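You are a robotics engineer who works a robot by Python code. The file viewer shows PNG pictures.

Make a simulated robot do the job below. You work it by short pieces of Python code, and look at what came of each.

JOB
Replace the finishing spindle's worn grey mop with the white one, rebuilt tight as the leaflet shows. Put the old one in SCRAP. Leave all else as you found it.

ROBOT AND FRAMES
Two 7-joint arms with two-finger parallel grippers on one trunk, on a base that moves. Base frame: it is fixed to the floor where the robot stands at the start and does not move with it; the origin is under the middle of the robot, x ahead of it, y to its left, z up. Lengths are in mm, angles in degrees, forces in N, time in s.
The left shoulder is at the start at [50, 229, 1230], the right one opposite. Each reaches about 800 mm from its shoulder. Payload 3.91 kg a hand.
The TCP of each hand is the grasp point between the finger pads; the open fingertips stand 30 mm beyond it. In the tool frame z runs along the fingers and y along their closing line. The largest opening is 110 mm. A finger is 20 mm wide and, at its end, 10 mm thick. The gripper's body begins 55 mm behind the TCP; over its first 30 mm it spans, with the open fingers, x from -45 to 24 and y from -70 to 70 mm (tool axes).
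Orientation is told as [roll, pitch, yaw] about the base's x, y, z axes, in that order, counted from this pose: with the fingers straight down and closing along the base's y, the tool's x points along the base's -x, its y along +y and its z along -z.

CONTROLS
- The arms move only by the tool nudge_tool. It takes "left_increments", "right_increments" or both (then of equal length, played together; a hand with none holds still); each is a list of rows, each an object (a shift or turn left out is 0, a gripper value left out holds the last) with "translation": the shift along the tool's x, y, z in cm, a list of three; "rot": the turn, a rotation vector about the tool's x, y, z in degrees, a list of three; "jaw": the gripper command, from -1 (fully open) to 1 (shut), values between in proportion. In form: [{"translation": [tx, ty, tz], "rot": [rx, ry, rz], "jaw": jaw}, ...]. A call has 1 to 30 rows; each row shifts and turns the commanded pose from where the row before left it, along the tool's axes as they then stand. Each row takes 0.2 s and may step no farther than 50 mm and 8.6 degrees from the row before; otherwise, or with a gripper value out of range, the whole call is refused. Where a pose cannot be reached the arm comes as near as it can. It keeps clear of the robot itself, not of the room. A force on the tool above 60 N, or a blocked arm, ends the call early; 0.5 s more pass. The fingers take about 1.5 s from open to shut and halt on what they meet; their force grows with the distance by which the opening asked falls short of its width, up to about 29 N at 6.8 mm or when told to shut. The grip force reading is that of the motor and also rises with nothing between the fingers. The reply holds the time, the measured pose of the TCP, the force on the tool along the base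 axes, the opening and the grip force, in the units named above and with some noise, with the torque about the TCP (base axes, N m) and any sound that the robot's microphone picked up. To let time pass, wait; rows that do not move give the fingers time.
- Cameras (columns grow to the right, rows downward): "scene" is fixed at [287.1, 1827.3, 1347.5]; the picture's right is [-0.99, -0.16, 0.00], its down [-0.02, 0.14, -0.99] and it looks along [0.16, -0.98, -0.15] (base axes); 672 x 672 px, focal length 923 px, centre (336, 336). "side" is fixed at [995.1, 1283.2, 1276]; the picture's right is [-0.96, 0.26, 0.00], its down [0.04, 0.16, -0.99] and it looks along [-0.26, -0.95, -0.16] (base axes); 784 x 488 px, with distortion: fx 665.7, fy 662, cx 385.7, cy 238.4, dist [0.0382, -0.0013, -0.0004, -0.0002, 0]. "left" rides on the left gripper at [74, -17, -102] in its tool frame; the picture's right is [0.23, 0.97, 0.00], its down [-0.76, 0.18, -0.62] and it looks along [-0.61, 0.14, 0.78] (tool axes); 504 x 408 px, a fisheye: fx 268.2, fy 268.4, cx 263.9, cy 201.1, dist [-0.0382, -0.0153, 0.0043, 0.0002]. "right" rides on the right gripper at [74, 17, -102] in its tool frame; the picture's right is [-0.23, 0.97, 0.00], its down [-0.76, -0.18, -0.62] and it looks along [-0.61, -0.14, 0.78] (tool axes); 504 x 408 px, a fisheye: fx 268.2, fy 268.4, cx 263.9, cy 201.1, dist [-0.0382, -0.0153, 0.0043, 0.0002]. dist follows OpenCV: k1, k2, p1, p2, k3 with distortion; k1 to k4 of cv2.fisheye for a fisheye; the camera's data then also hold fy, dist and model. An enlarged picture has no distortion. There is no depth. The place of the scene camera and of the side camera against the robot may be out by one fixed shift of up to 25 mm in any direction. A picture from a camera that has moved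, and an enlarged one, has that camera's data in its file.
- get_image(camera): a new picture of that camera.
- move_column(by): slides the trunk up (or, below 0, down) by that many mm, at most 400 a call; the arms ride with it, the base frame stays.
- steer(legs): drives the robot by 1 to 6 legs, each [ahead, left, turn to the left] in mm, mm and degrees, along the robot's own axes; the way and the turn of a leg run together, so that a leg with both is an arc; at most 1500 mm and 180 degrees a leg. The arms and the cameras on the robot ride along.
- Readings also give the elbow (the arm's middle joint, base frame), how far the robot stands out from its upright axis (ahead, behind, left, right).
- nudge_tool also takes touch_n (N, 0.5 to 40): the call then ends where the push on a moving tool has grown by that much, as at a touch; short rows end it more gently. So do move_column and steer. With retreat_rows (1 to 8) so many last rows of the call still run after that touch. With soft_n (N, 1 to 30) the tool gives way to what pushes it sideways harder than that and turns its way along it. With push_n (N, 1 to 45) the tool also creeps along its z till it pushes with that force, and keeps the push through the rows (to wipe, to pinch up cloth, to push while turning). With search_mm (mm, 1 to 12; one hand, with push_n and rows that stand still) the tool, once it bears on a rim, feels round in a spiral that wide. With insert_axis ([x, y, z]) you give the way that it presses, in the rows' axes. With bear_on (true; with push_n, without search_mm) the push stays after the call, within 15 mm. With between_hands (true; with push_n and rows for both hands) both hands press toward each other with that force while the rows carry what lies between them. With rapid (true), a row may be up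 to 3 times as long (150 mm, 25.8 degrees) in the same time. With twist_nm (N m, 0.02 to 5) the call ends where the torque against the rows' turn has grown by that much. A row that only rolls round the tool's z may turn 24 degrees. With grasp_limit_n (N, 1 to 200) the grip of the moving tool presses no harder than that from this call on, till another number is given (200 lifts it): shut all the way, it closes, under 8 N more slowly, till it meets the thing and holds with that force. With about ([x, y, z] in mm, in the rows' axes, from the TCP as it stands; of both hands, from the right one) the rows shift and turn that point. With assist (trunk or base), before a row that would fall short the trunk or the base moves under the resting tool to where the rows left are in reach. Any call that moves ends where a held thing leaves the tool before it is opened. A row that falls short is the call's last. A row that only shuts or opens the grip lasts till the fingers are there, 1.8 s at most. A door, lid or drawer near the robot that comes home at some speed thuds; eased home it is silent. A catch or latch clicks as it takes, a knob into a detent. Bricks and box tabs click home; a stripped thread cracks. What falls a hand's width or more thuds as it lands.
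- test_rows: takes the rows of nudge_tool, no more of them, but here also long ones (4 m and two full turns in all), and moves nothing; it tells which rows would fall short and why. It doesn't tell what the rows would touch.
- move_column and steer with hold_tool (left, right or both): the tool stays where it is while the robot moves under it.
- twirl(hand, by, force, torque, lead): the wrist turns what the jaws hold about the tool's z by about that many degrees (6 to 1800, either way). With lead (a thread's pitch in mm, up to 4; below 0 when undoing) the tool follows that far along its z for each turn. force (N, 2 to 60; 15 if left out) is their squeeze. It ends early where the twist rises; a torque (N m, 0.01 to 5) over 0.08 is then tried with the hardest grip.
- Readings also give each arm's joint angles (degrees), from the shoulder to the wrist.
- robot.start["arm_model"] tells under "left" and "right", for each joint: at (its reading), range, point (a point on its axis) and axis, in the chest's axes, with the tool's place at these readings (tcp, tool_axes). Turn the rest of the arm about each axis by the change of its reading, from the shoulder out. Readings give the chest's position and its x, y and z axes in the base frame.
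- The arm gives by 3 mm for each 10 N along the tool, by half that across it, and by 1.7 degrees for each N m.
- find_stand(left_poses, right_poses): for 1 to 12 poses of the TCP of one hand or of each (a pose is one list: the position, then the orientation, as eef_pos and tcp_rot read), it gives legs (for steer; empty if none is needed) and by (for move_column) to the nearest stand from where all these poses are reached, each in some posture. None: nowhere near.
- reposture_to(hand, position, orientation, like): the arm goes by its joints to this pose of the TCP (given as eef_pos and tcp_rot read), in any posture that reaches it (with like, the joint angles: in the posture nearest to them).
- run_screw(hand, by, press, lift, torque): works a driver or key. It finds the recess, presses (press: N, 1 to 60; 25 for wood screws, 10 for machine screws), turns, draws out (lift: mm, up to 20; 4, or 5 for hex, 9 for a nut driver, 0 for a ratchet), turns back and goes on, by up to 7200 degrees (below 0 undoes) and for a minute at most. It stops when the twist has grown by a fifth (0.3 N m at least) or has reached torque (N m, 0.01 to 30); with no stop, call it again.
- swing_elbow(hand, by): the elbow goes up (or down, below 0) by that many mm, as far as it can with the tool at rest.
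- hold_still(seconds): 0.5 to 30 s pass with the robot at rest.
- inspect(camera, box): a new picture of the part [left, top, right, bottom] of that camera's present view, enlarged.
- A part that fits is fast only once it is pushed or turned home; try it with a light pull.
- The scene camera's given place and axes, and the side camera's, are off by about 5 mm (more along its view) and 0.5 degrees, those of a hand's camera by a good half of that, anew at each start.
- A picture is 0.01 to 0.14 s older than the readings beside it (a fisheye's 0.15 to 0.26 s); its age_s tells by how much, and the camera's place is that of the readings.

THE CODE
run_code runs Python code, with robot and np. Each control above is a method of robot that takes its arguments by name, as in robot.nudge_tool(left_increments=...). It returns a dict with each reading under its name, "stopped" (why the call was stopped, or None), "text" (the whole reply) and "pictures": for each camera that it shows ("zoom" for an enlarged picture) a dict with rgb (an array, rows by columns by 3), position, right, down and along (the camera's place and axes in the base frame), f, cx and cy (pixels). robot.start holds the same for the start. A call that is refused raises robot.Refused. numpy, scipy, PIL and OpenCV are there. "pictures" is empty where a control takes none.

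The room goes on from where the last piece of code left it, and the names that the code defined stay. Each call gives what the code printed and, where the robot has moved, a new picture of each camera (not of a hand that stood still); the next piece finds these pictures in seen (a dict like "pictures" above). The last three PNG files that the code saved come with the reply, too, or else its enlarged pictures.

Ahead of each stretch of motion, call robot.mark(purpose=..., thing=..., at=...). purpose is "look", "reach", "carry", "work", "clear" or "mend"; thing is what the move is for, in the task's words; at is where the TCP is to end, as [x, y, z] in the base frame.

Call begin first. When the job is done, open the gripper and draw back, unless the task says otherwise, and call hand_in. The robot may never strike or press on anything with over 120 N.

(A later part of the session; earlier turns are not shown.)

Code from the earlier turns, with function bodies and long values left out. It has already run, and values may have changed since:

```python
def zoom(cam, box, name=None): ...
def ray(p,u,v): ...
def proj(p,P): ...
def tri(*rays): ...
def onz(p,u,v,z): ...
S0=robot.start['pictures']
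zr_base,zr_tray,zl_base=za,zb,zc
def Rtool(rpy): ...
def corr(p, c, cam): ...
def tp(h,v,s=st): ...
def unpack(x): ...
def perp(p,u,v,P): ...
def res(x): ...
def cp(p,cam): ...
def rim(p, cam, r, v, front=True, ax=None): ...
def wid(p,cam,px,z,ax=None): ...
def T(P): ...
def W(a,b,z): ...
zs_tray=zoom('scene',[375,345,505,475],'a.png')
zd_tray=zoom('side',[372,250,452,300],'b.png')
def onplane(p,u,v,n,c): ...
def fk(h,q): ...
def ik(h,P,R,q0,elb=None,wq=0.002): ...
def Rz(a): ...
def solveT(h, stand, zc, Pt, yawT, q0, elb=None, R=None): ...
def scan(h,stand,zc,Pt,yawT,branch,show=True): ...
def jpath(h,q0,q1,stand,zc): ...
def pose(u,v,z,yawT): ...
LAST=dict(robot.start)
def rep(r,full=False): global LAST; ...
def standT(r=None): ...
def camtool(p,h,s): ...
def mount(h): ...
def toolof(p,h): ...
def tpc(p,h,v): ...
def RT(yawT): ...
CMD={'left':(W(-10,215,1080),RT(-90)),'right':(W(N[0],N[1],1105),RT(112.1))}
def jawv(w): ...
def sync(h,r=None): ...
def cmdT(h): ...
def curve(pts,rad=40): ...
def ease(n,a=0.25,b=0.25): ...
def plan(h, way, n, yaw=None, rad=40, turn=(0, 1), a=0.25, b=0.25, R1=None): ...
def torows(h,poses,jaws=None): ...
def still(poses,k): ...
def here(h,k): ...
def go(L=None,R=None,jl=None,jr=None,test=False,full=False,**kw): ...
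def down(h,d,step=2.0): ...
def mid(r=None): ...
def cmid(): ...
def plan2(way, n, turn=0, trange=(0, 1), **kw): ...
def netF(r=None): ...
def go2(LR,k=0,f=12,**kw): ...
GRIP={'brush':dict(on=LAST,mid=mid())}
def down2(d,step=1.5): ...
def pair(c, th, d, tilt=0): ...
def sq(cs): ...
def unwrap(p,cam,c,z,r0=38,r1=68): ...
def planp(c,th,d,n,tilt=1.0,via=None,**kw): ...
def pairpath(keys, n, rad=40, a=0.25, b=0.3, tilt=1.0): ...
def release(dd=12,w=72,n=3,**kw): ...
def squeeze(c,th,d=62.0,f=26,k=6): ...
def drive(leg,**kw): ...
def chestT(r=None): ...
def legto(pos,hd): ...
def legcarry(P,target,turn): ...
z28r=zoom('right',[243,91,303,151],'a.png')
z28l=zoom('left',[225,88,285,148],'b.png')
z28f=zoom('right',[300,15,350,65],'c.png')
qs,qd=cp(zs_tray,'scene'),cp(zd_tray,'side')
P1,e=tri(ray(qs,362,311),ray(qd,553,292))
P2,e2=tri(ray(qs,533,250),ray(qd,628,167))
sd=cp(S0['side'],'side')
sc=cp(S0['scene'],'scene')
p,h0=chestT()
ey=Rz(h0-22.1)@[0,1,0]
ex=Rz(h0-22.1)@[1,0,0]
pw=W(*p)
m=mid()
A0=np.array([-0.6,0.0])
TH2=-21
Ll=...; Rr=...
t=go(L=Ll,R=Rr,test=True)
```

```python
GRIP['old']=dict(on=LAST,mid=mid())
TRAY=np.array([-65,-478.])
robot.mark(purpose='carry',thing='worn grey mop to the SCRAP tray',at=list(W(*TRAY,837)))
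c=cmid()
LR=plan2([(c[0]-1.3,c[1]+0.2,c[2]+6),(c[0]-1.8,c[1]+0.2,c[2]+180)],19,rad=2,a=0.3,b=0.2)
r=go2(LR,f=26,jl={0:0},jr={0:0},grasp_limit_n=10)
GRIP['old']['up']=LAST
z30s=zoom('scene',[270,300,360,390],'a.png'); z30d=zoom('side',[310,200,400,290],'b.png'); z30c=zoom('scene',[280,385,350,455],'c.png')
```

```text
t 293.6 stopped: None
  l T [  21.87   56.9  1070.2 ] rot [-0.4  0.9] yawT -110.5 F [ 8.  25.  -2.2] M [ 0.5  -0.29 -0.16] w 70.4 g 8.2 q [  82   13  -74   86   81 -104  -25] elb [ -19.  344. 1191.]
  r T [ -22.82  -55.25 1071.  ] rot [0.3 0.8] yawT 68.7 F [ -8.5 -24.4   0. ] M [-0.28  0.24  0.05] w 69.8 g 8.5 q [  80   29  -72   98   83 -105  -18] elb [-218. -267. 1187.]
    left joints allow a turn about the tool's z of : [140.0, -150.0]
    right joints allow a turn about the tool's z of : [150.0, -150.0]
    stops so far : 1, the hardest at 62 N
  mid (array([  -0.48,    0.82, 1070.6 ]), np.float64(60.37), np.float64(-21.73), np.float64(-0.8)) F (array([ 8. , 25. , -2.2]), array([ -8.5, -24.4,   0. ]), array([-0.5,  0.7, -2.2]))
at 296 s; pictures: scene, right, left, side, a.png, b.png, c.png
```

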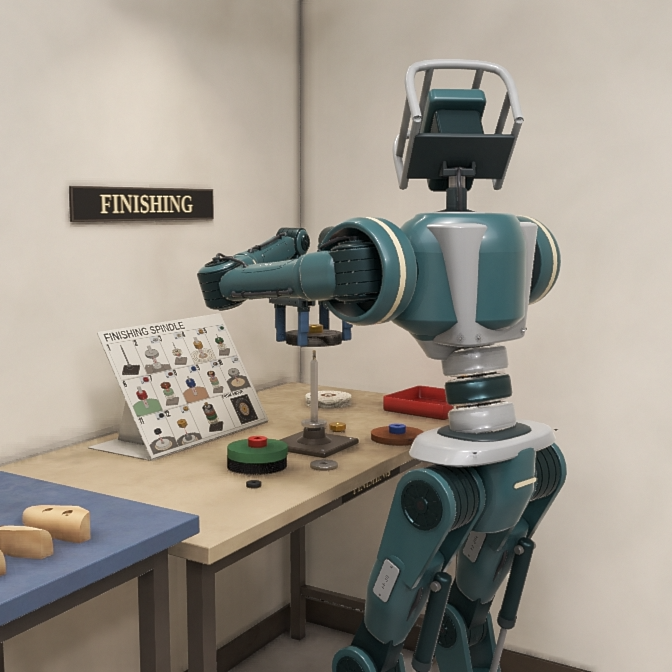

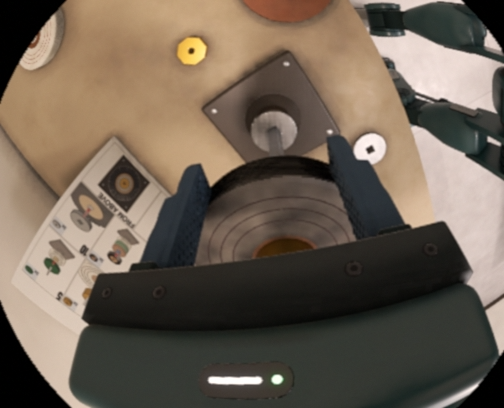

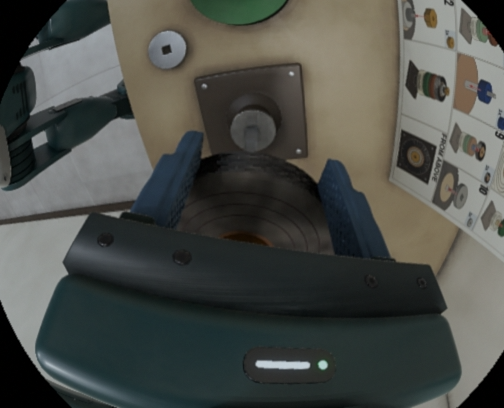

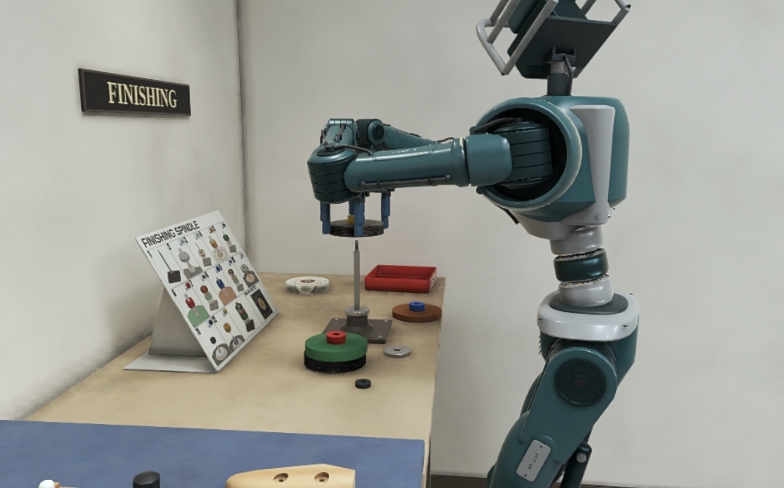

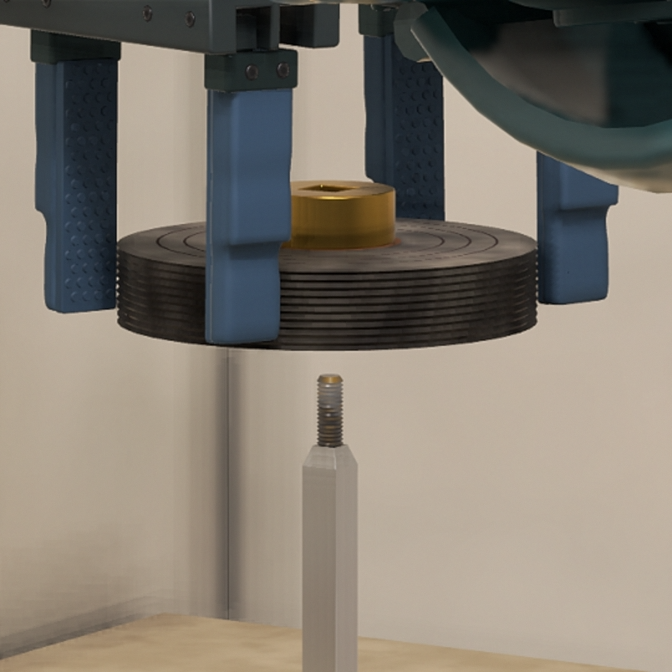

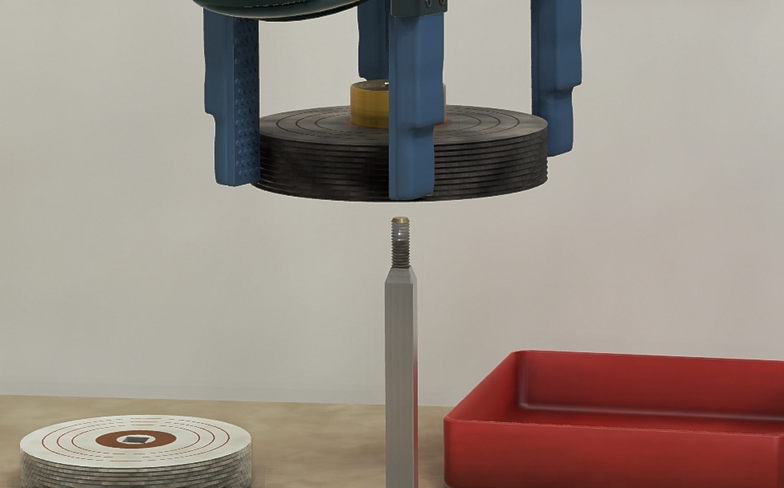

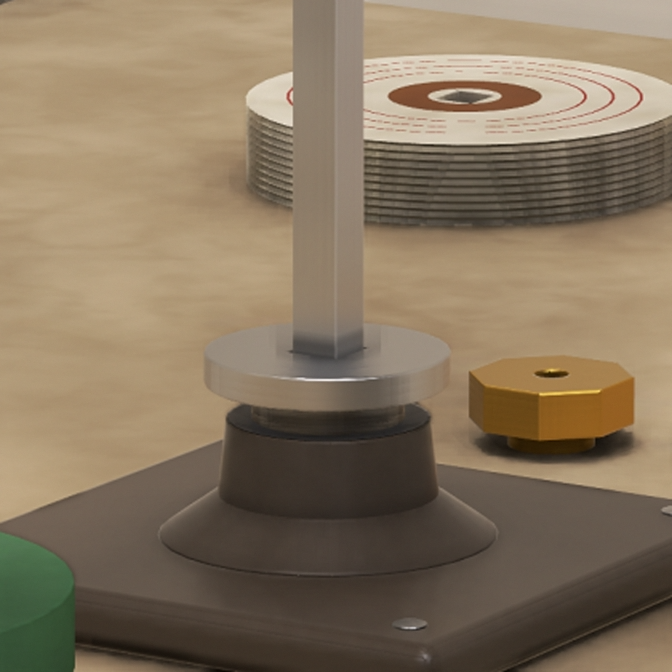

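```python
c=cmid(); e=Rz(-21.5)@np.array([1.,0,0])
r=go2(plan2([c+[0,0,10],c+e*62+[0,0,10]],8,rad=10,a=0.35,b=0.35),f=26)
if not r['stopped'] and mid()[1]>58:
    p,h0=chestT(); leg=legcarry(mid()[0],TRAY,-43-h0); print(leg)
    rel=Rz(-h0)@(T(LAST['right_elbow'])-mid()[0]); print('right elbow then',np.r_[TRAY,0]+Rz(-43)@rel)
    print('stand then',np.r_[TRAY,0]+Rz(-43)@Rz(-h0)@(p-mid()[0]))
```

```text
t 300.1 stopped: None
  l T [  79.5    33.78 1080.4 ] rot [-0.4  0.8] yawT -110.5 F [ 7.1 23.8 -1.9] M [ 0.41 -0.23 -0.18] w 70.4 g 8.4 q [  85    6  -74   66   79 -103  -37] elb [ -24.  308. 1210.]
  r T [  35.11  -79.11 1081.2 ] rot [0.3 0.8] yawT 68.7 F [ -8.8 -23.9  -0.4] M [-0.39  0.17  0.11] w 69.8 g 8.3 q [  83   24  -72   82   81 -105  -29] elb [-203. -248. 1201.]
    left joints allow a turn about the tool's z of : [130.0, -150.0]
    right joints allow a turn about the tool's z of : [150.0, -140.0]
    stops so far : 1, the hardest at 62 N
  mid (array([  57.31,  -22.66, 1080.8 ]), np.float64(60.65), np.float64(-21.46), np.float64(-0.8)) F (array([ 7.1, 23.8, -1.9]), array([ -8.8, -23.9,  -0.4]), array([-1.7, -0. , -2.3]))
[142.8, -209.8, -27.41]
right elbow then [-399.36 -558.26  120.3 ]
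stand then [-413.1   -80.34  149.1 ]
at 300 s; pictures: scene, right, left, side
```

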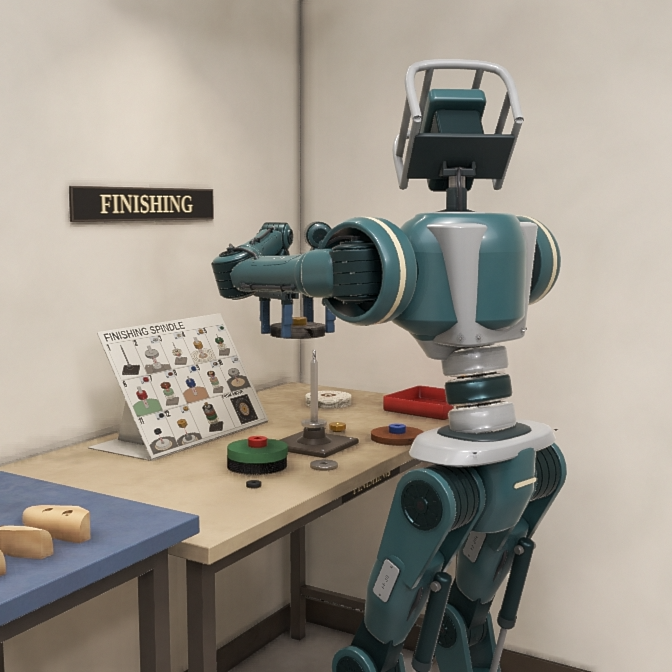

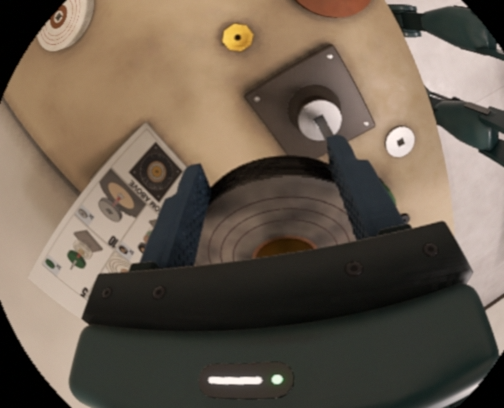

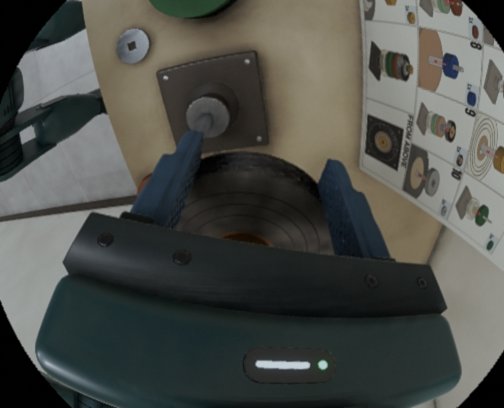

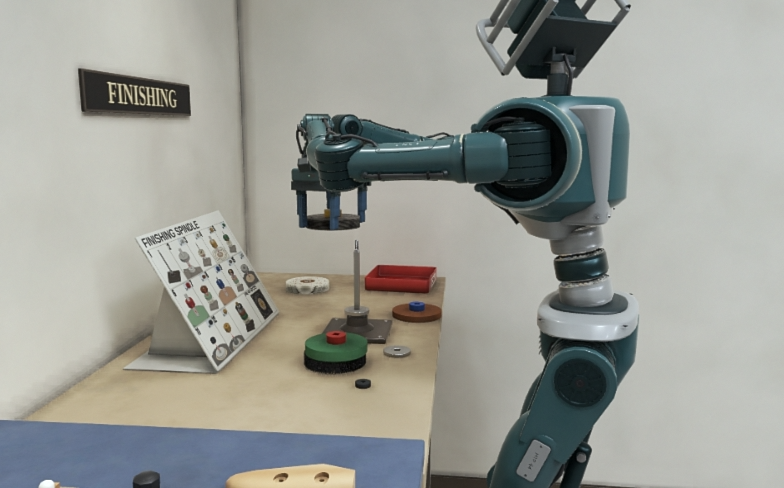

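```python
r=drive(leg)
z31r=zoom('right',[170,30,370,230],'a.png'); z31l=zoom('left',[150,20,350,220],'b.png')
m=mid()[0]
for cam,z in(('right',z31r),('left',z31l)):
    print(cam,proj(cp(z,cam),[W(*p,840) for p in[(-148,-380),(35,-393),(20,-575),(-162,-561)]]).round())
```

```text
t 311.6 stopped: None
  l T [ -20.13 -440.12 1080.4 ] rot [-0.3  0.9] yawT -137.9 F [18.4 17.2 -1.1] M [ 0.27 -0.4  -0.19] w 70.4 g 8.2 q [  85    6  -74   66   79 -103  -37] elb [  13. -150. 1211.]
  r T [-109.75 -518.17 1082.1 ] rot [0.2 0.8] yawT 41.2 F [-19.  -18.2  -1.2] M [-0.21  0.37  0.09] w 69.8 g 8.6 q [  83   24  -72   82   81 -105  -29] elb [-397. -560. 1201.]
    stops so far : 1, the hardest at 62 N
  stand (np.float64(-410.1), np.float64(-79.0), -42.9) chest [-413.05  -80.09 1229.6 ] mid (array([ -64.94, -479.14, 1081.25]), np.float64(59.43), np.float64(-48.95), np.float64(-1.7)) cmid [ -67.26 -476.37 1081.7 ] F (array([18.4, 17.2, -1.1]), array([-19. , -18.2,  -1.2]), array([-0.6, -1. , -2.3]))
right [[451. 243.]
 [283. 436.]
 [ 73. 324.]
 [207.  52.]]
left [[ 84. 261.]
 [332.  84.]
 [446. 354.]
 [238. 454.]]
at 313 s; pictures: scene, right, left, side, a.png, b.png
```

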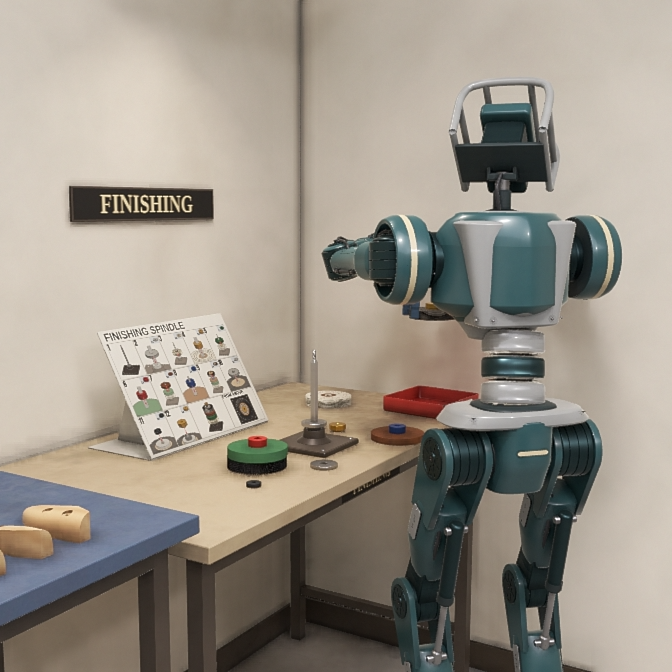

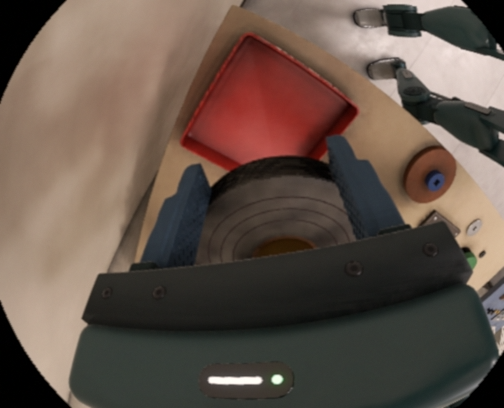

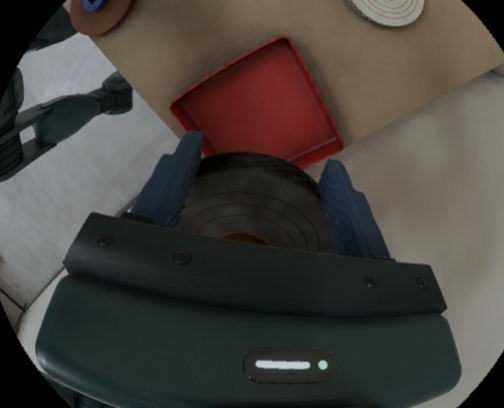

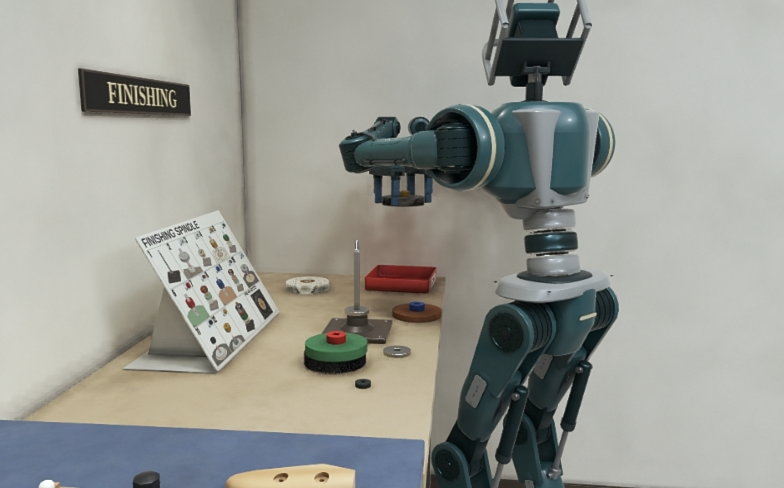

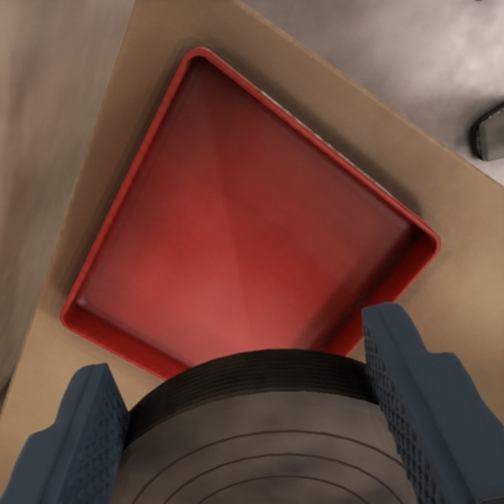

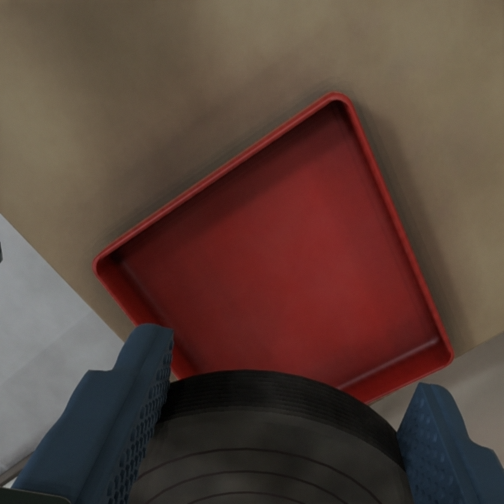

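```python
qr,ql=cp(z31r,'right'),cp(z31l,'left')
E={'back(-v)':[onz(qr,*uv,840) for uv in[(177,80),(80,291)]],'front':[onz(qr,*uv,840) for uv in[(225,68),(412,223)]],
'far':[onz(ql,*uv,840) for uv in[(355,122),(441,337)]],'left(+v)':[onz(ql,*uv,840) for uv in[(115,258),(320,106)]]}
for k,v in E.items(): print(k,[T(x)[:2] for x in v])
print([T(onz(qr,*uv,840))[:2] for uv in[(440,243),(62,319),(199,47)]],[T(onz(ql,*uv,840))[:2] for uv in[(93,267),(339,94),(453,358)]])
for h in('left','right'):
    print(h,[T(tp(h,[10,y,30],LAST))[:2] for y in(45.5,-45.5)],[T(tp(h,[10,y,-2],LAST))[:2] for y in(50,-50)])
```

```text
back(-v) [array([-143.52, -569.92]), array([  -5.31, -578.31])]
front [array([-160.45, -549.68]), array([-145.88, -410.15])]
far [array([  36.63, -414.96]), array([  22.75, -560.85])]
left(+v) [array([-129.47, -390.25]), array([  24.4 , -397.62])]
[array([-144.8 , -386.36]), array([  20.17, -582.9 ]), array([-161.93, -565.77])] [array([-145.69, -386.05]), array([  35.85, -398.98]), array([  23.15, -581.01])]
left [array([  18.04, -466.74]), array([ -42.97, -399.22])] [array([  20.8 , -470.54]), array([ -46.25, -396.35])]
right [array([-147.62, -490.71]), array([ -87.69, -559.19])] [array([-150.18, -487.12]), array([ -84.31, -562.36])]
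at 313 s; pictures: none, as the robot has not moved
```

```python
TRAY=np.array([-61.7,-483.6])
c=cmid(); off=c-mid()[0]
LR=plan2([np.r_[TRAY,880]+off],17,a=0.25,b=0.3)
t=go(L=LR[0],R=LR[1],test=True)
if 'every row' in t['text']:
    r=go2(LR,f=26)
    for h in('left','right'):
        print(h,[T(tp(h,[10,y,-2],LAST))[:2] for y in(50,-50)])
```

```text
test: every row is in reach
t 319.2 stopped: None
  l T [ -16.32 -444.72  877.5 ] rot [-0.3  1. ] yawT -137.9 F [18.6 17.8 -2.3] M [ 0.22 -0.27 -0.15] w 70.4 g 8.4 q [ 67   2 -81  54  66 -84 -44] elb [ -15. -152. 1112.]
  r T [-107.73 -523.39  878.9 ] rot [0.2 0.9] yawT 41.3 F [-18.  -17.1  -0.9] M [-0.17  0.23  0.08] w 69.8 g 8.1 q [ 65  22 -79  72  67 -85 -35] elb [-404. -537. 1109.]
    left joints allow a turn about the tool's z of : [130.0, -140.0]
    right joints allow a turn about the tool's z of : [140.0, -140.0]
    stops so far : 1, the hardest at 62 N
  mid (array([ -62.02, -484.06,  878.2 ]), np.float64(60.31), np.float64(-49.28), np.float64(-1.4)) F (array([18.6, 17.8, -2.3]), array([-18. , -17.1,  -0.9]), array([ 0.6,  0.7, -3.2]))
left [array([  24.61, -475.14]), array([ -42.44, -400.95])]
right [array([-148.21, -492.41]), array([ -82.22, -567.54])]
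at 320 s; pictures: scene, right, left, side
```

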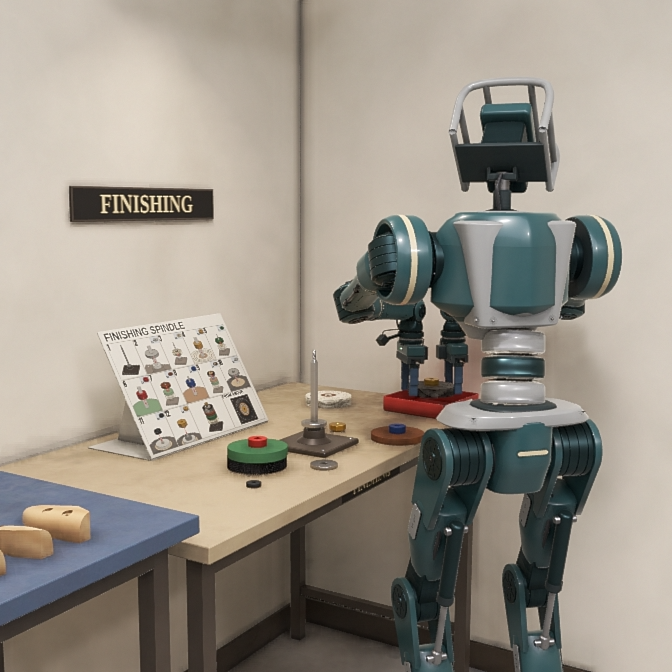

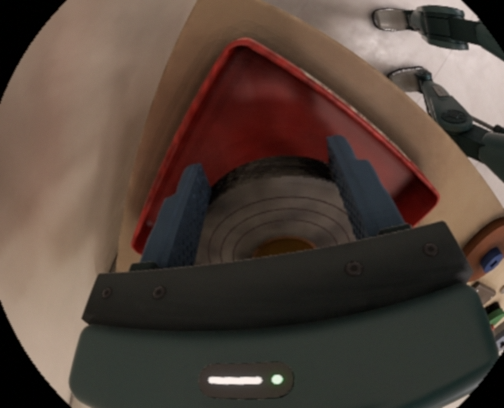

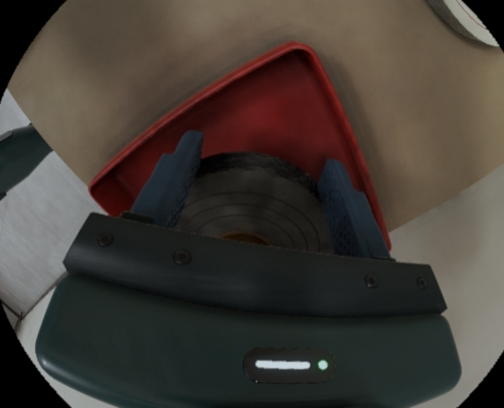

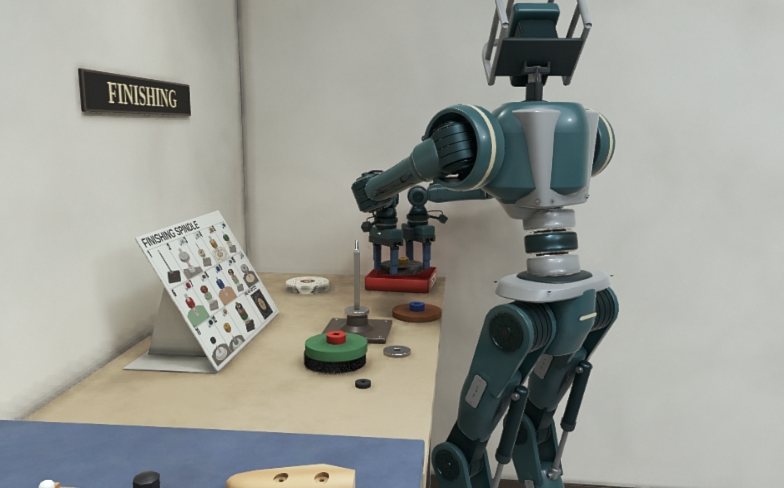

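```python
def downs(ds):
    o=[]
    for h in('left','right'):
        P,R=CMD[h]; o.append([(P-np.array([0,0,d]),R) for d in np.cumsum(ds)])
    return o
r=go2(downs([3,4.5,4.5,4.5,4.5,4.5,4,3,2,1.5,1.5,1.5,1.5,1.5,1.5,1.5]),f=26,touch_n=4.5)
z32=zoom('side',[355,235,445,300],'a.png')
```

```text
t 324.9 stopped: stopped in row 15 (right hand): the force on the tool changed by as much as was asked; the commanded pose now lies on the row's line, as far along as the tool got
  l T [ -15.25 -442.02  838.8 ] rot [0.  1.3] yawT -137.9 F [2.6 0.6 1. ] M [ 0.03 -0.02 -0.07] w 67.3 g 0.0 q [ 64   0 -82  47  64 -79 -46] elb [ -30. -148. 1097.]
  r T [-107.17 -524.78  839.1 ] rot [-0.1  1.6] yawT 41.3 F [-3.5 -2.8  0.9] M [-0.01  0.03  0.11] w 66.7 g 0.3 q [ 62  20 -80  67  64 -81 -37] elb [-398. -523. 1091.]
    left joints allow a turn about the tool's z of : [120.0, -230.0]
    right joints allow a turn about the tool's z of : [250.0, -140.0]
    stops so far : 1, the hardest at 62 N
  mid (array([ -61.21, -483.4 ,  838.95]), np.float64(61.84), np.float64(-48.0), np.float64(-0.3)) F (array([2.6, 0.6, 1. ]), array([-3.5, -2.8,  0.9]), array([-0.9, -2.2,  1.9]))
at 326 s; pictures: scene, right, left, side, a.png
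```

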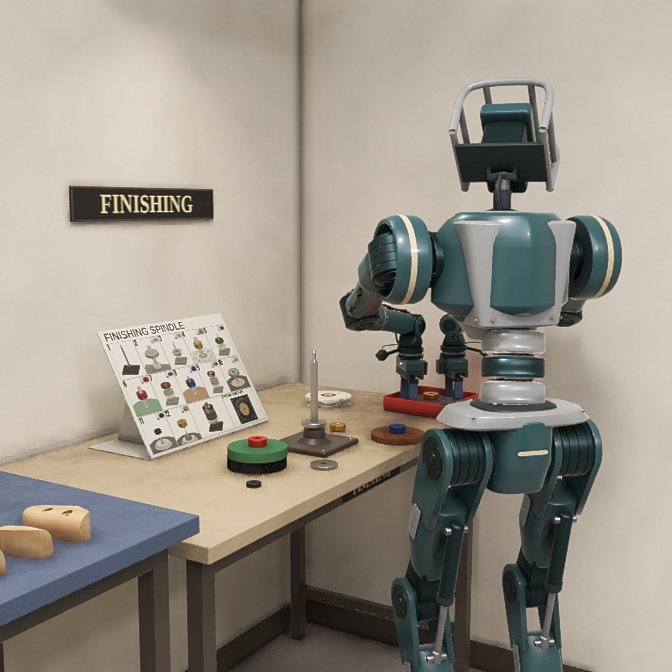

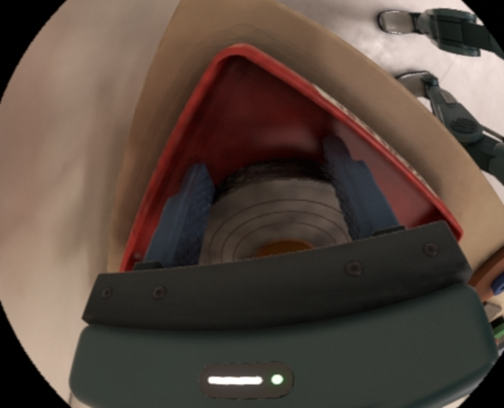

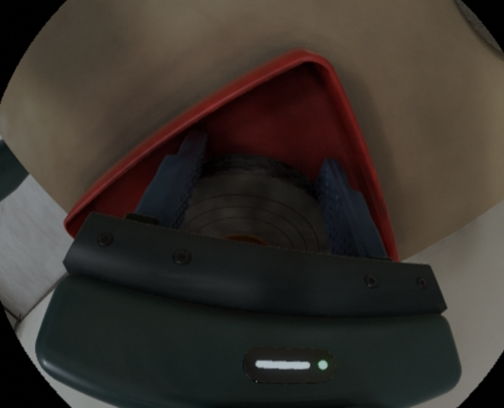

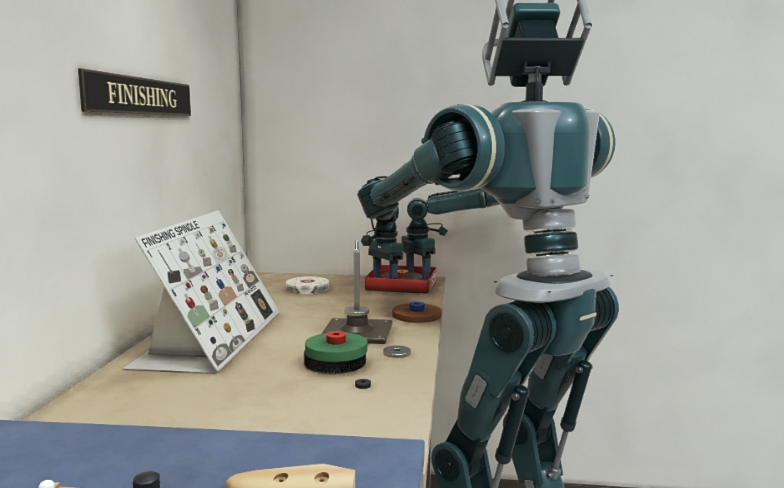

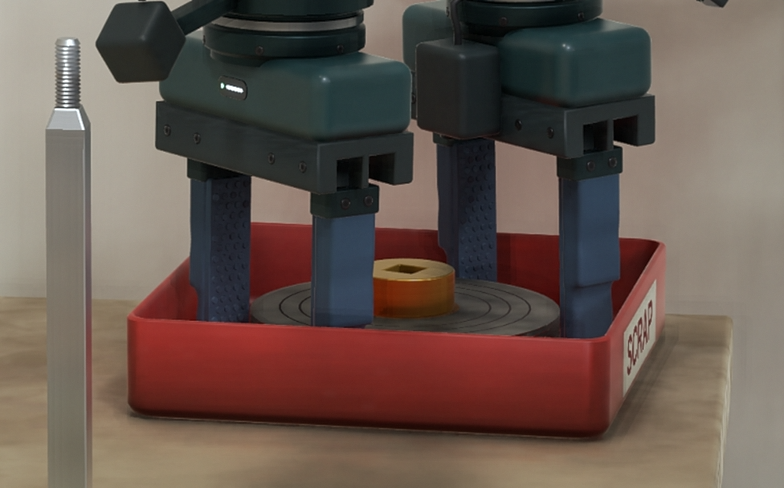

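```python
robot.mark(purpose='clear',thing='worn grey mop in the SCRAP tray',at=list(W(*TRAY,900)))
r=release(dd=4,w=68,n=2)
m=mid(); YP=m[0][:2].copy()
robot.mark(purpose='reach',thing='yellow spacer on the grey mop',at=list(W(*YP,862)))
pl=cmdT('left')[0]; pr=cmdT('right')[0]; e=Rz(-48)@np.array([0,1.,0]); f_=Rz(-48)@np.array([1.,0,0])
pl2=np.r_[YP,940]+e*150+f_*15
Ll=plan('left',[(pl[0],pl[1],900),pl2],13,yaw=-136,rad=22)
Rr=plan('right',[(pr[0],pr[1],900),(YP[0],YP[1],900),(YP[0],YP[1],885)],13,yaw=41.5,rad=[18,12])
t=go(L=Ll,R=Rr,test=True)
if 'every row' in t['text']:
    r=go(L=still(Ll,1),R=still(Rr,1),jr={6:56}); sync('left'); sync('right')
    z33r=zoom('right',[215,85,325,195],'a.png'); z33d=zoom('side',[372,245,432,285],'b.png')
```

```text
t 327.7 stopped: None
  l T [ -12.89 -442.25  838.3 ] rot [-0.1  0.9] yawT -138.2 F [-1.1  0.4  0.4] M [-0.01  0.01  0.  ] w 69.0 g 0.0 q [ 64   0 -82  48  64 -79 -47] elb [ -28. -151. 1096.]
  r T [-110.17 -525.89  838.7 ] rot [0. 1.] yawT 41.3 F [-0.2  0.2 -0.3] M [-0.05  0.01  0.01] w 67.8 g 0.0 q [ 61  20 -80  68  65 -80 -37] elb [-400. -527. 1094.]
    left joints allow a turn about the tool's z of : [120.0, -230.0]
    right joints allow a turn about the tool's z of : [250.0, -130.0]
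    stops so far : 1, the hardest at 62 N
(array([ -61.53, -484.07,  838.5 ]), np.float64(64.15), np.float64(-49.31), np.float64(-0.4))
test: every row is in reach
t 331.2 stopped: None
  l T [  58.01 -393.06  940.2 ] rot [0.2 0. ] yawT -135.5 F [-0.2 -0.4 -1.1] M [-0.04  0.    0.  ] w 72.2 g 0.0 q [ 71  16 -76  65  70 -90 -46] elb [  37.  -92. 1139.]
  r T [ -62.06 -485.96  885.  ] rot [-0.1  0.1] yawT 41.2 F [ 0.3 -0.7  0.3] M [ 0.   -0.01  0.02] w 56.0 g 0.0 q [ 65  12 -78  65  65 -86 -33] elb [-359. -507. 1105.]
    left joints allow a turn about the tool's z of : [120.0, -250.0]
    right joints allow a turn about the tool's z of : [240.0, -140.0]
    stops so far : 1, the hardest at 62 N
at 331 s; pictures: scene, right, left, side, a.png, b.png
```

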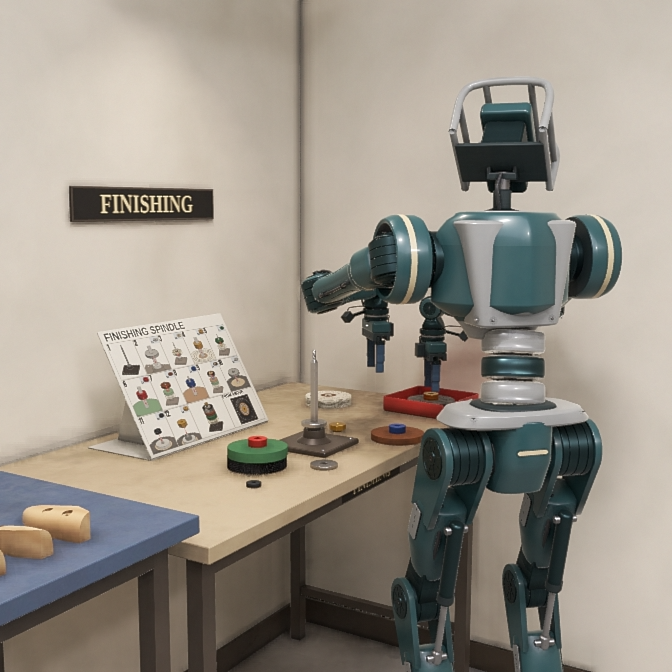

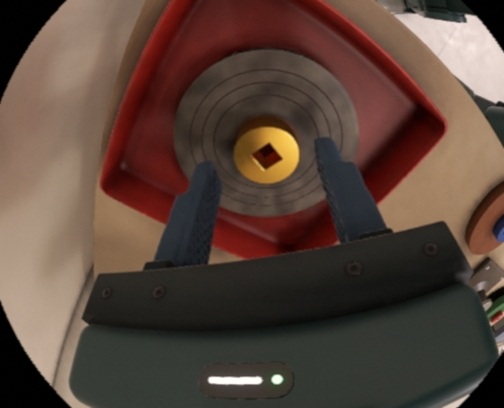

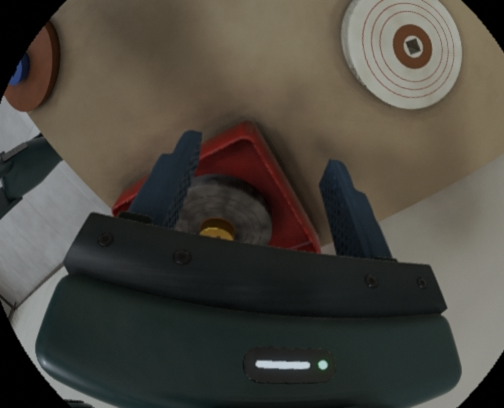

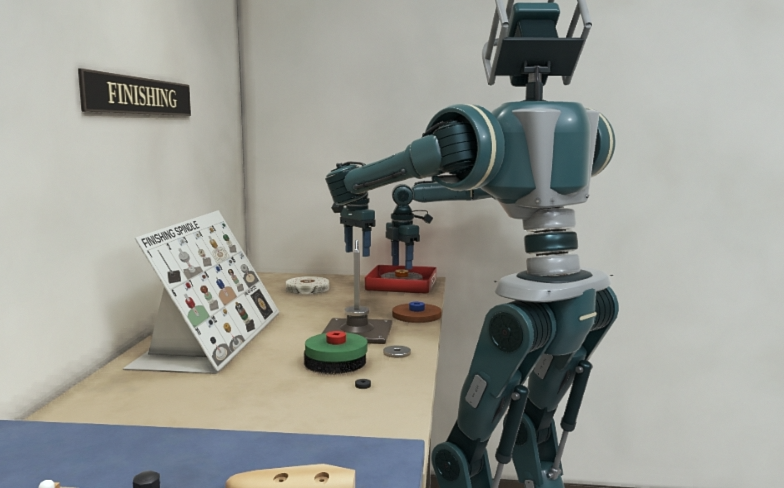

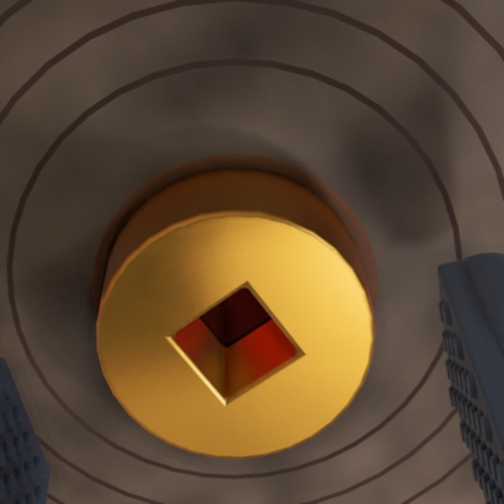

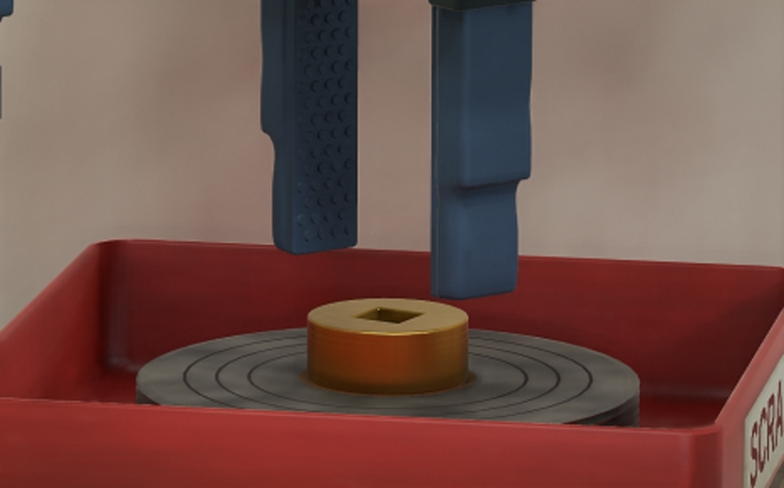

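```python
q=cp(z33r,'right'); ys=sq([T(onz(q,*uv,844.5)) for uv in[(247,281),(305,353),(226,405),(165,337)]]); print('spacer',ys, np.linalg.norm(onz(q,97,335,844.5)-onz(q,373,335,844.5)))
z33l=zoom('left',[385,20,441,76],'a.png')
best=[]
for h in range(-34,1,2):
  for du in(0,):
    u0=-228-45*np.cos(np.radians(h))-185*abs(np.sin(np.radians(h)))
    for v0 in range(-330,-140,10):
      for th in range(-40,31,10):
        for dz in(208,140):
            o=np.array([u0,v0,0]); R_=Rz(h); e=Rz(th)@[0,1,0]; c=np.array([211,-402,0.])
            SL=o+R_@[50,229,0]; SR=o+R_@[50,-229,0]; WL=c+61*e; WR=c-61*e
            dl=np.hypot(np.linalg.norm(WL-SL),dz); dr=np.hypot(np.linalg.norm(WR-SR),dz); dc=np.hypot(np.linalg.norm(c-SR),dz-25)
            dh=np.hypot(np.linalg.norm(WR-SR),dz-50); off=np.sqrt(max(0,306**2-(dh/2)**2)); n=(WR-SR)/np.linalg.norm(WR-SR)
            ev=(SR[1]+WR[1])/2-off*n[0]*0.95-65
            best.append((min(600-max(dl,dr,dc),(ev+680)/2.5),h,round(u0),v0,th,dz,round(dl),round(dr),round(dc),round(ev)))
for dz in(208,140):
    for b in sorted([b for b in best if b[5]==dz],reverse=True)[:8]: print(b)
    for b in sorted([b for b in best if b[5]==dz and abs(b[4]-b[1])<=6],reverse=True)[:4]: print('  sym',b)
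```

```text
spacer (array([ -60.99, -483.74,  844.5 ]), np.float64(-24.24), np.float64(14.27)) 39.24534073038711
(np.float64(21.16430610206544), -10, -304, -200, 30, 208, 578, 576, 539, -627)
(np.float64(20.06256628329529), -12, -310, -210, 20, 208, 573, 580, 553, -630)
(np.float64(19.811787854576664), -12, -310, -200, 20, 208, 579, 580, 552, -624)
(np.float64(19.019123776189417), -10, -304, -210, 30, 208, 572, 575, 540, -632)
(np.float64(17.968026300434893), -12, -310, -220, 20, 208, 567, 580, 554, -635)
(np.float64(16.966895381351424), -10, -304, -220, 30, 208, 565, 575, 541, -638)
(np.float64(16.749306292015035), -14, -316, -230, 10, 208, 563, 583, 568, -637)
(np.float64(16.701653656058397), -14, -316, -220, 10, 208, 569, 583, 567, -632)
  sym (np.float64(16.122686267316567), -16, -322, -220, -10, 208, 582, 577, 580, -640)
  sym (np.float64(14.093133462343939), -16, -322, -230, -10, 208, 576, 577, 581, -645)
  sym (np.float64(12.729822034028075), -16, -322, -210, -10, 208, 587, 577, 580, -634)
  sym (np.float64(12.157036217562473), -16, -322, -240, -10, 208, 571, 577, 582, -650)
(np.float64(26.005257485535708), -12, -310, -170, 30, 140, 574, 570, 533, -611)
(np.float64(25.68446969688739), -14, -316, -180, 20, 140, 568, 574, 547, -614)
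(np.float64(25.14314745844822), -12, -310, -180, 30, 140, 567, 570, 533, -617)
(np.float64(24.81405004749945), -14, -316, -170, 20, 140, 574, 575, 547, -608)
(np.float64(24.00265764730557), -14, -316, -190, 20, 140, 561, 574, 547, -620)
(np.float64(23.001441738076892), -16, -322, -200, 10, 140, 557, 577, 561, -622)
(np.float64(22.970252070509197), -16, -322, -180, 0, 140, 577, 568, 560, -623)
(np.float64(22.818225715382276), -12, -310, -190, 30, 140, 560, 569, 533, -623)
  sym (np.float64(16.606743553347904), -16, -322, -190, -10, 140, 579, 557, 561, -638)
  sym (np.float64(16.302002874895926), -18, -328, -200, -20, 140, 579, 560, 575, -639)
  sym (np.float64(15.19635230049471), -18, -328, -190, -20, 140, 585, 560, 574, -634)
  sym (np.float64(14.834477103357358), -16, -322, -180, -10, 140, 585, 558, 560, -633)
at 331 s; pictures: a.png
```

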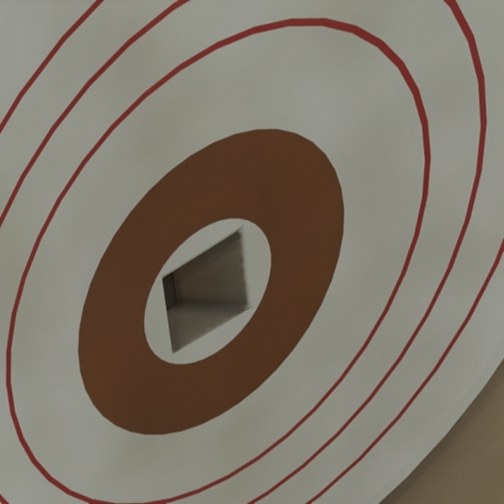

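```python
q=cp(z33l,'left'); print('white',sq([T(onz(q,*uv,824)) for uv in[(242,227),(250,306),(173,352),(163,276)]]))
Rr=still(plan('right',[(ys[0][0],ys[0][1],862.5)],4),4)
r=go(R=Rr,jr={4:0},grasp_limit_n=20); 
z34r=zoom('right',[215,100,325,210],'b.png'); st34=LAST
```

```text
white (array([ 209.72, -400.01,  824.  ]), np.float64(-0.32), np.float64(13.04))
t 333.9 stopped: None
  l T [  58.01 -393.06  940.3 ] rot [0.2 0. ] yawT -135.5 F [-0.5 -0.6 -0.5] M [-0.01 -0.03  0.03] w 67.7 g 0.1 q [ 71  16 -76  65  70 -90 -46] elb [  37.  -92. 1139.]
  r T [ -61.54 -481.65  863.3 ] rot [-0.1  0.2] yawT 41.3 F [-0.1 -0.1  0.7] M [0.01 0.02 0.01] w 39.1 g 17.2 q [ 64  11 -78  62  64 -83 -34] elb [-355. -501. 1098.]
    left_mean force : [-0.01, 0.13, -0.08]
    right_mean force : [0.29, -0.09, -0.02]
    right joints allow a turn about the tool's z of : [240.0, -140.0]
    stops so far : 1, the hardest at 62 N
at 334 s; pictures: scene, right, left, side, b.png
```

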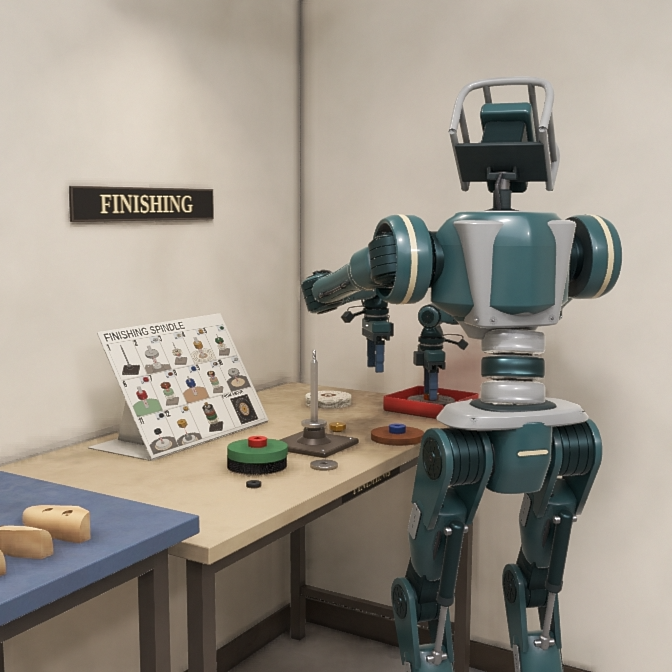

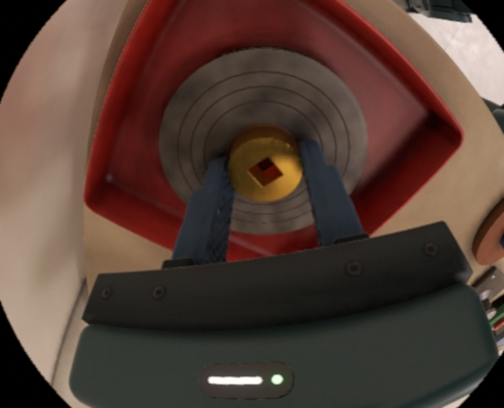

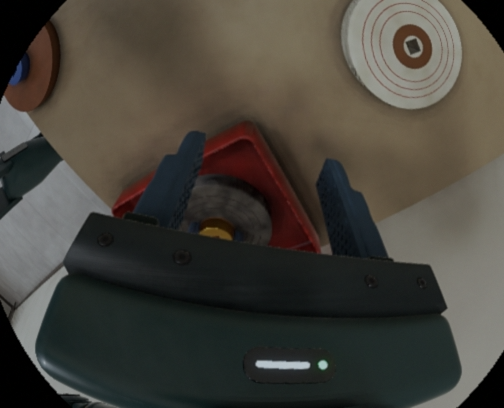

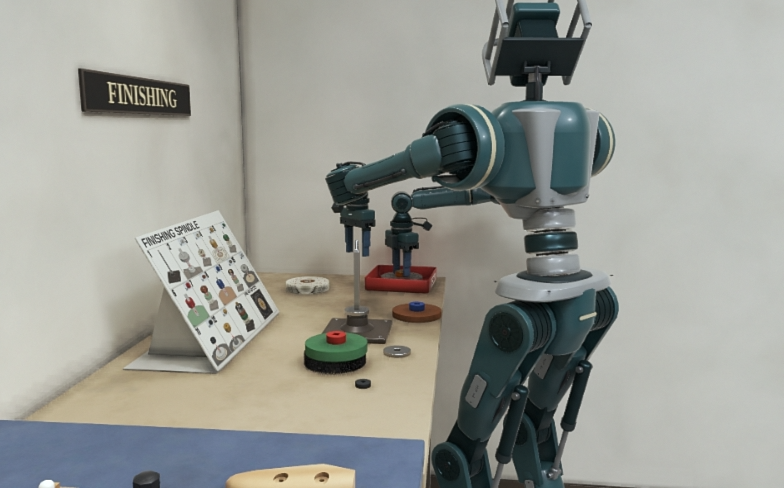

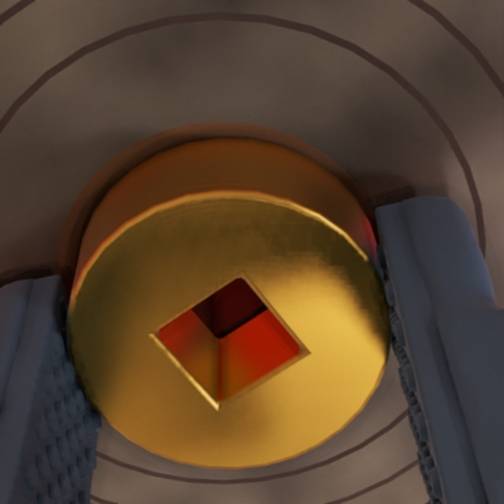

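```python
q=cp(z34r,'right'); o,R=toolof(z34r,'right'); 
ys2=sq([T(onz(q,*uv,844.5)) for uv in[(243,272),(311,352),(218,409),(148,335)]]); print(ys2, R.T@(W(*ys2[0])-o), T(o))
SP_YAWREL=ys2[1]-41.3
WM=np.array([210.3,-401.0]); ST=(-324,-222,-16)
p,h0=chestT(); rel=Rz(-ST[2])@np.r_[WM-ST[:2],0]; tgt=np.r_[p[:2],0]+Rz(h0)@rel; print(rel,tgt)
robot.mark(purpose='carry',thing='yellow spacer onto the white mop',at=list(W(*WM,858)))
pr=cmdT('right')[0]; yw=(-0.3-SP_YAWREL)-(ST[2]-h0); print(yw)
Rr=plan('right',[(pr[0],pr[1],905),(tgt[0],tgt[1],905)],7,yaw=yw,rad=28)
r=go(R=Rr)
if not r['stopped']:
    leg=legto(ST,ST[2]); print(leg)
    r=drive(leg); sync('left'); sync('right')
    z35r=zoom('right',[195,50,345,200],'a.png'); z35d=zoom('side',[270,235,350,300],'b.png')
```

```text
(array([ -61.93, -482.2 ,  844.5 ]), np.float64(-24.3), np.float64(14.2)) [ 1.62  0.24 19.16] [ -60.48 -481.21  863.65]
[562.94 -24.79   0.  ] [ -19.09 -482.49    0.  ]
38.29920052476893
t 335.7 stopped: None
  l T [  58.23 -393.08  940.2 ] rot [0.2 0. ] yawT -135.5 F [ 0.  -0.6  0.2] M [ 0.01 -0.01  0.01] w 67.7 g 0.0 q [ 71  16 -76  65  70 -90 -46] elb [  37.  -95. 1138.]
  r T [ -18.21 -479.92  902.5 ] rot [0.  0.2] yawT 38.9 F [ 0.5 -0.2 -2.2] M [-0.02  0.   -0.01] w 39.1 g 17.7 q [ 70   3 -78  50  67 -86 -36] elb [-316. -478. 1125.]
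    right joints allow a turn about the tool's z of : [230.0, -130.0]
    stops so far : 1, the hardest at 62 N
[149.5, -80.0, 27.0]
t 339.3 stopped: stopped in leg 1: the robot was blocked (the scanner: something stands in the base's way); the commanded pose is now the measured one
  l T [ 120.06 -369.92  940.3 ] rot [0.2 0. ] yawT -127.1 F [1.3 1.1 0.7] M [ 0.02 -0.01  0.01] w 67.7 g 0.0 q [ 71  16 -76  65  70 -90 -46] elb [  55.  -77. 1136.]
  r T [  56.71 -467.74  905.4 ] rot [0.1 0.2] yawT 47.1 F [-0.  -0.8 -1.2] M [-0.02 -0.01 -0.01] w 39.1 g 16.8 q [ 70   3 -78  50  67 -86 -36] elb [-242. -509. 1125.]
    stops so far : 2, the hardest at 62 N
  stand (np.float64(-393.8), np.float64(-126.8), -34.5) chest [-393.01 -129.16 1228.8 ] mid (array([  88.39, -418.83,  922.85]), np.float64(60.83), np.float64(-32.93), np.float64(34.9)) cmid [  87.49 -420.44  922.5 ] F (array([1.3, 1.1, 0.7]), array([-0. , -0.8, -1.2]), array([ 1.3,  0.3, -0.5]))
at 339 s; pictures: scene, right, left, side, a.png, b.png
```

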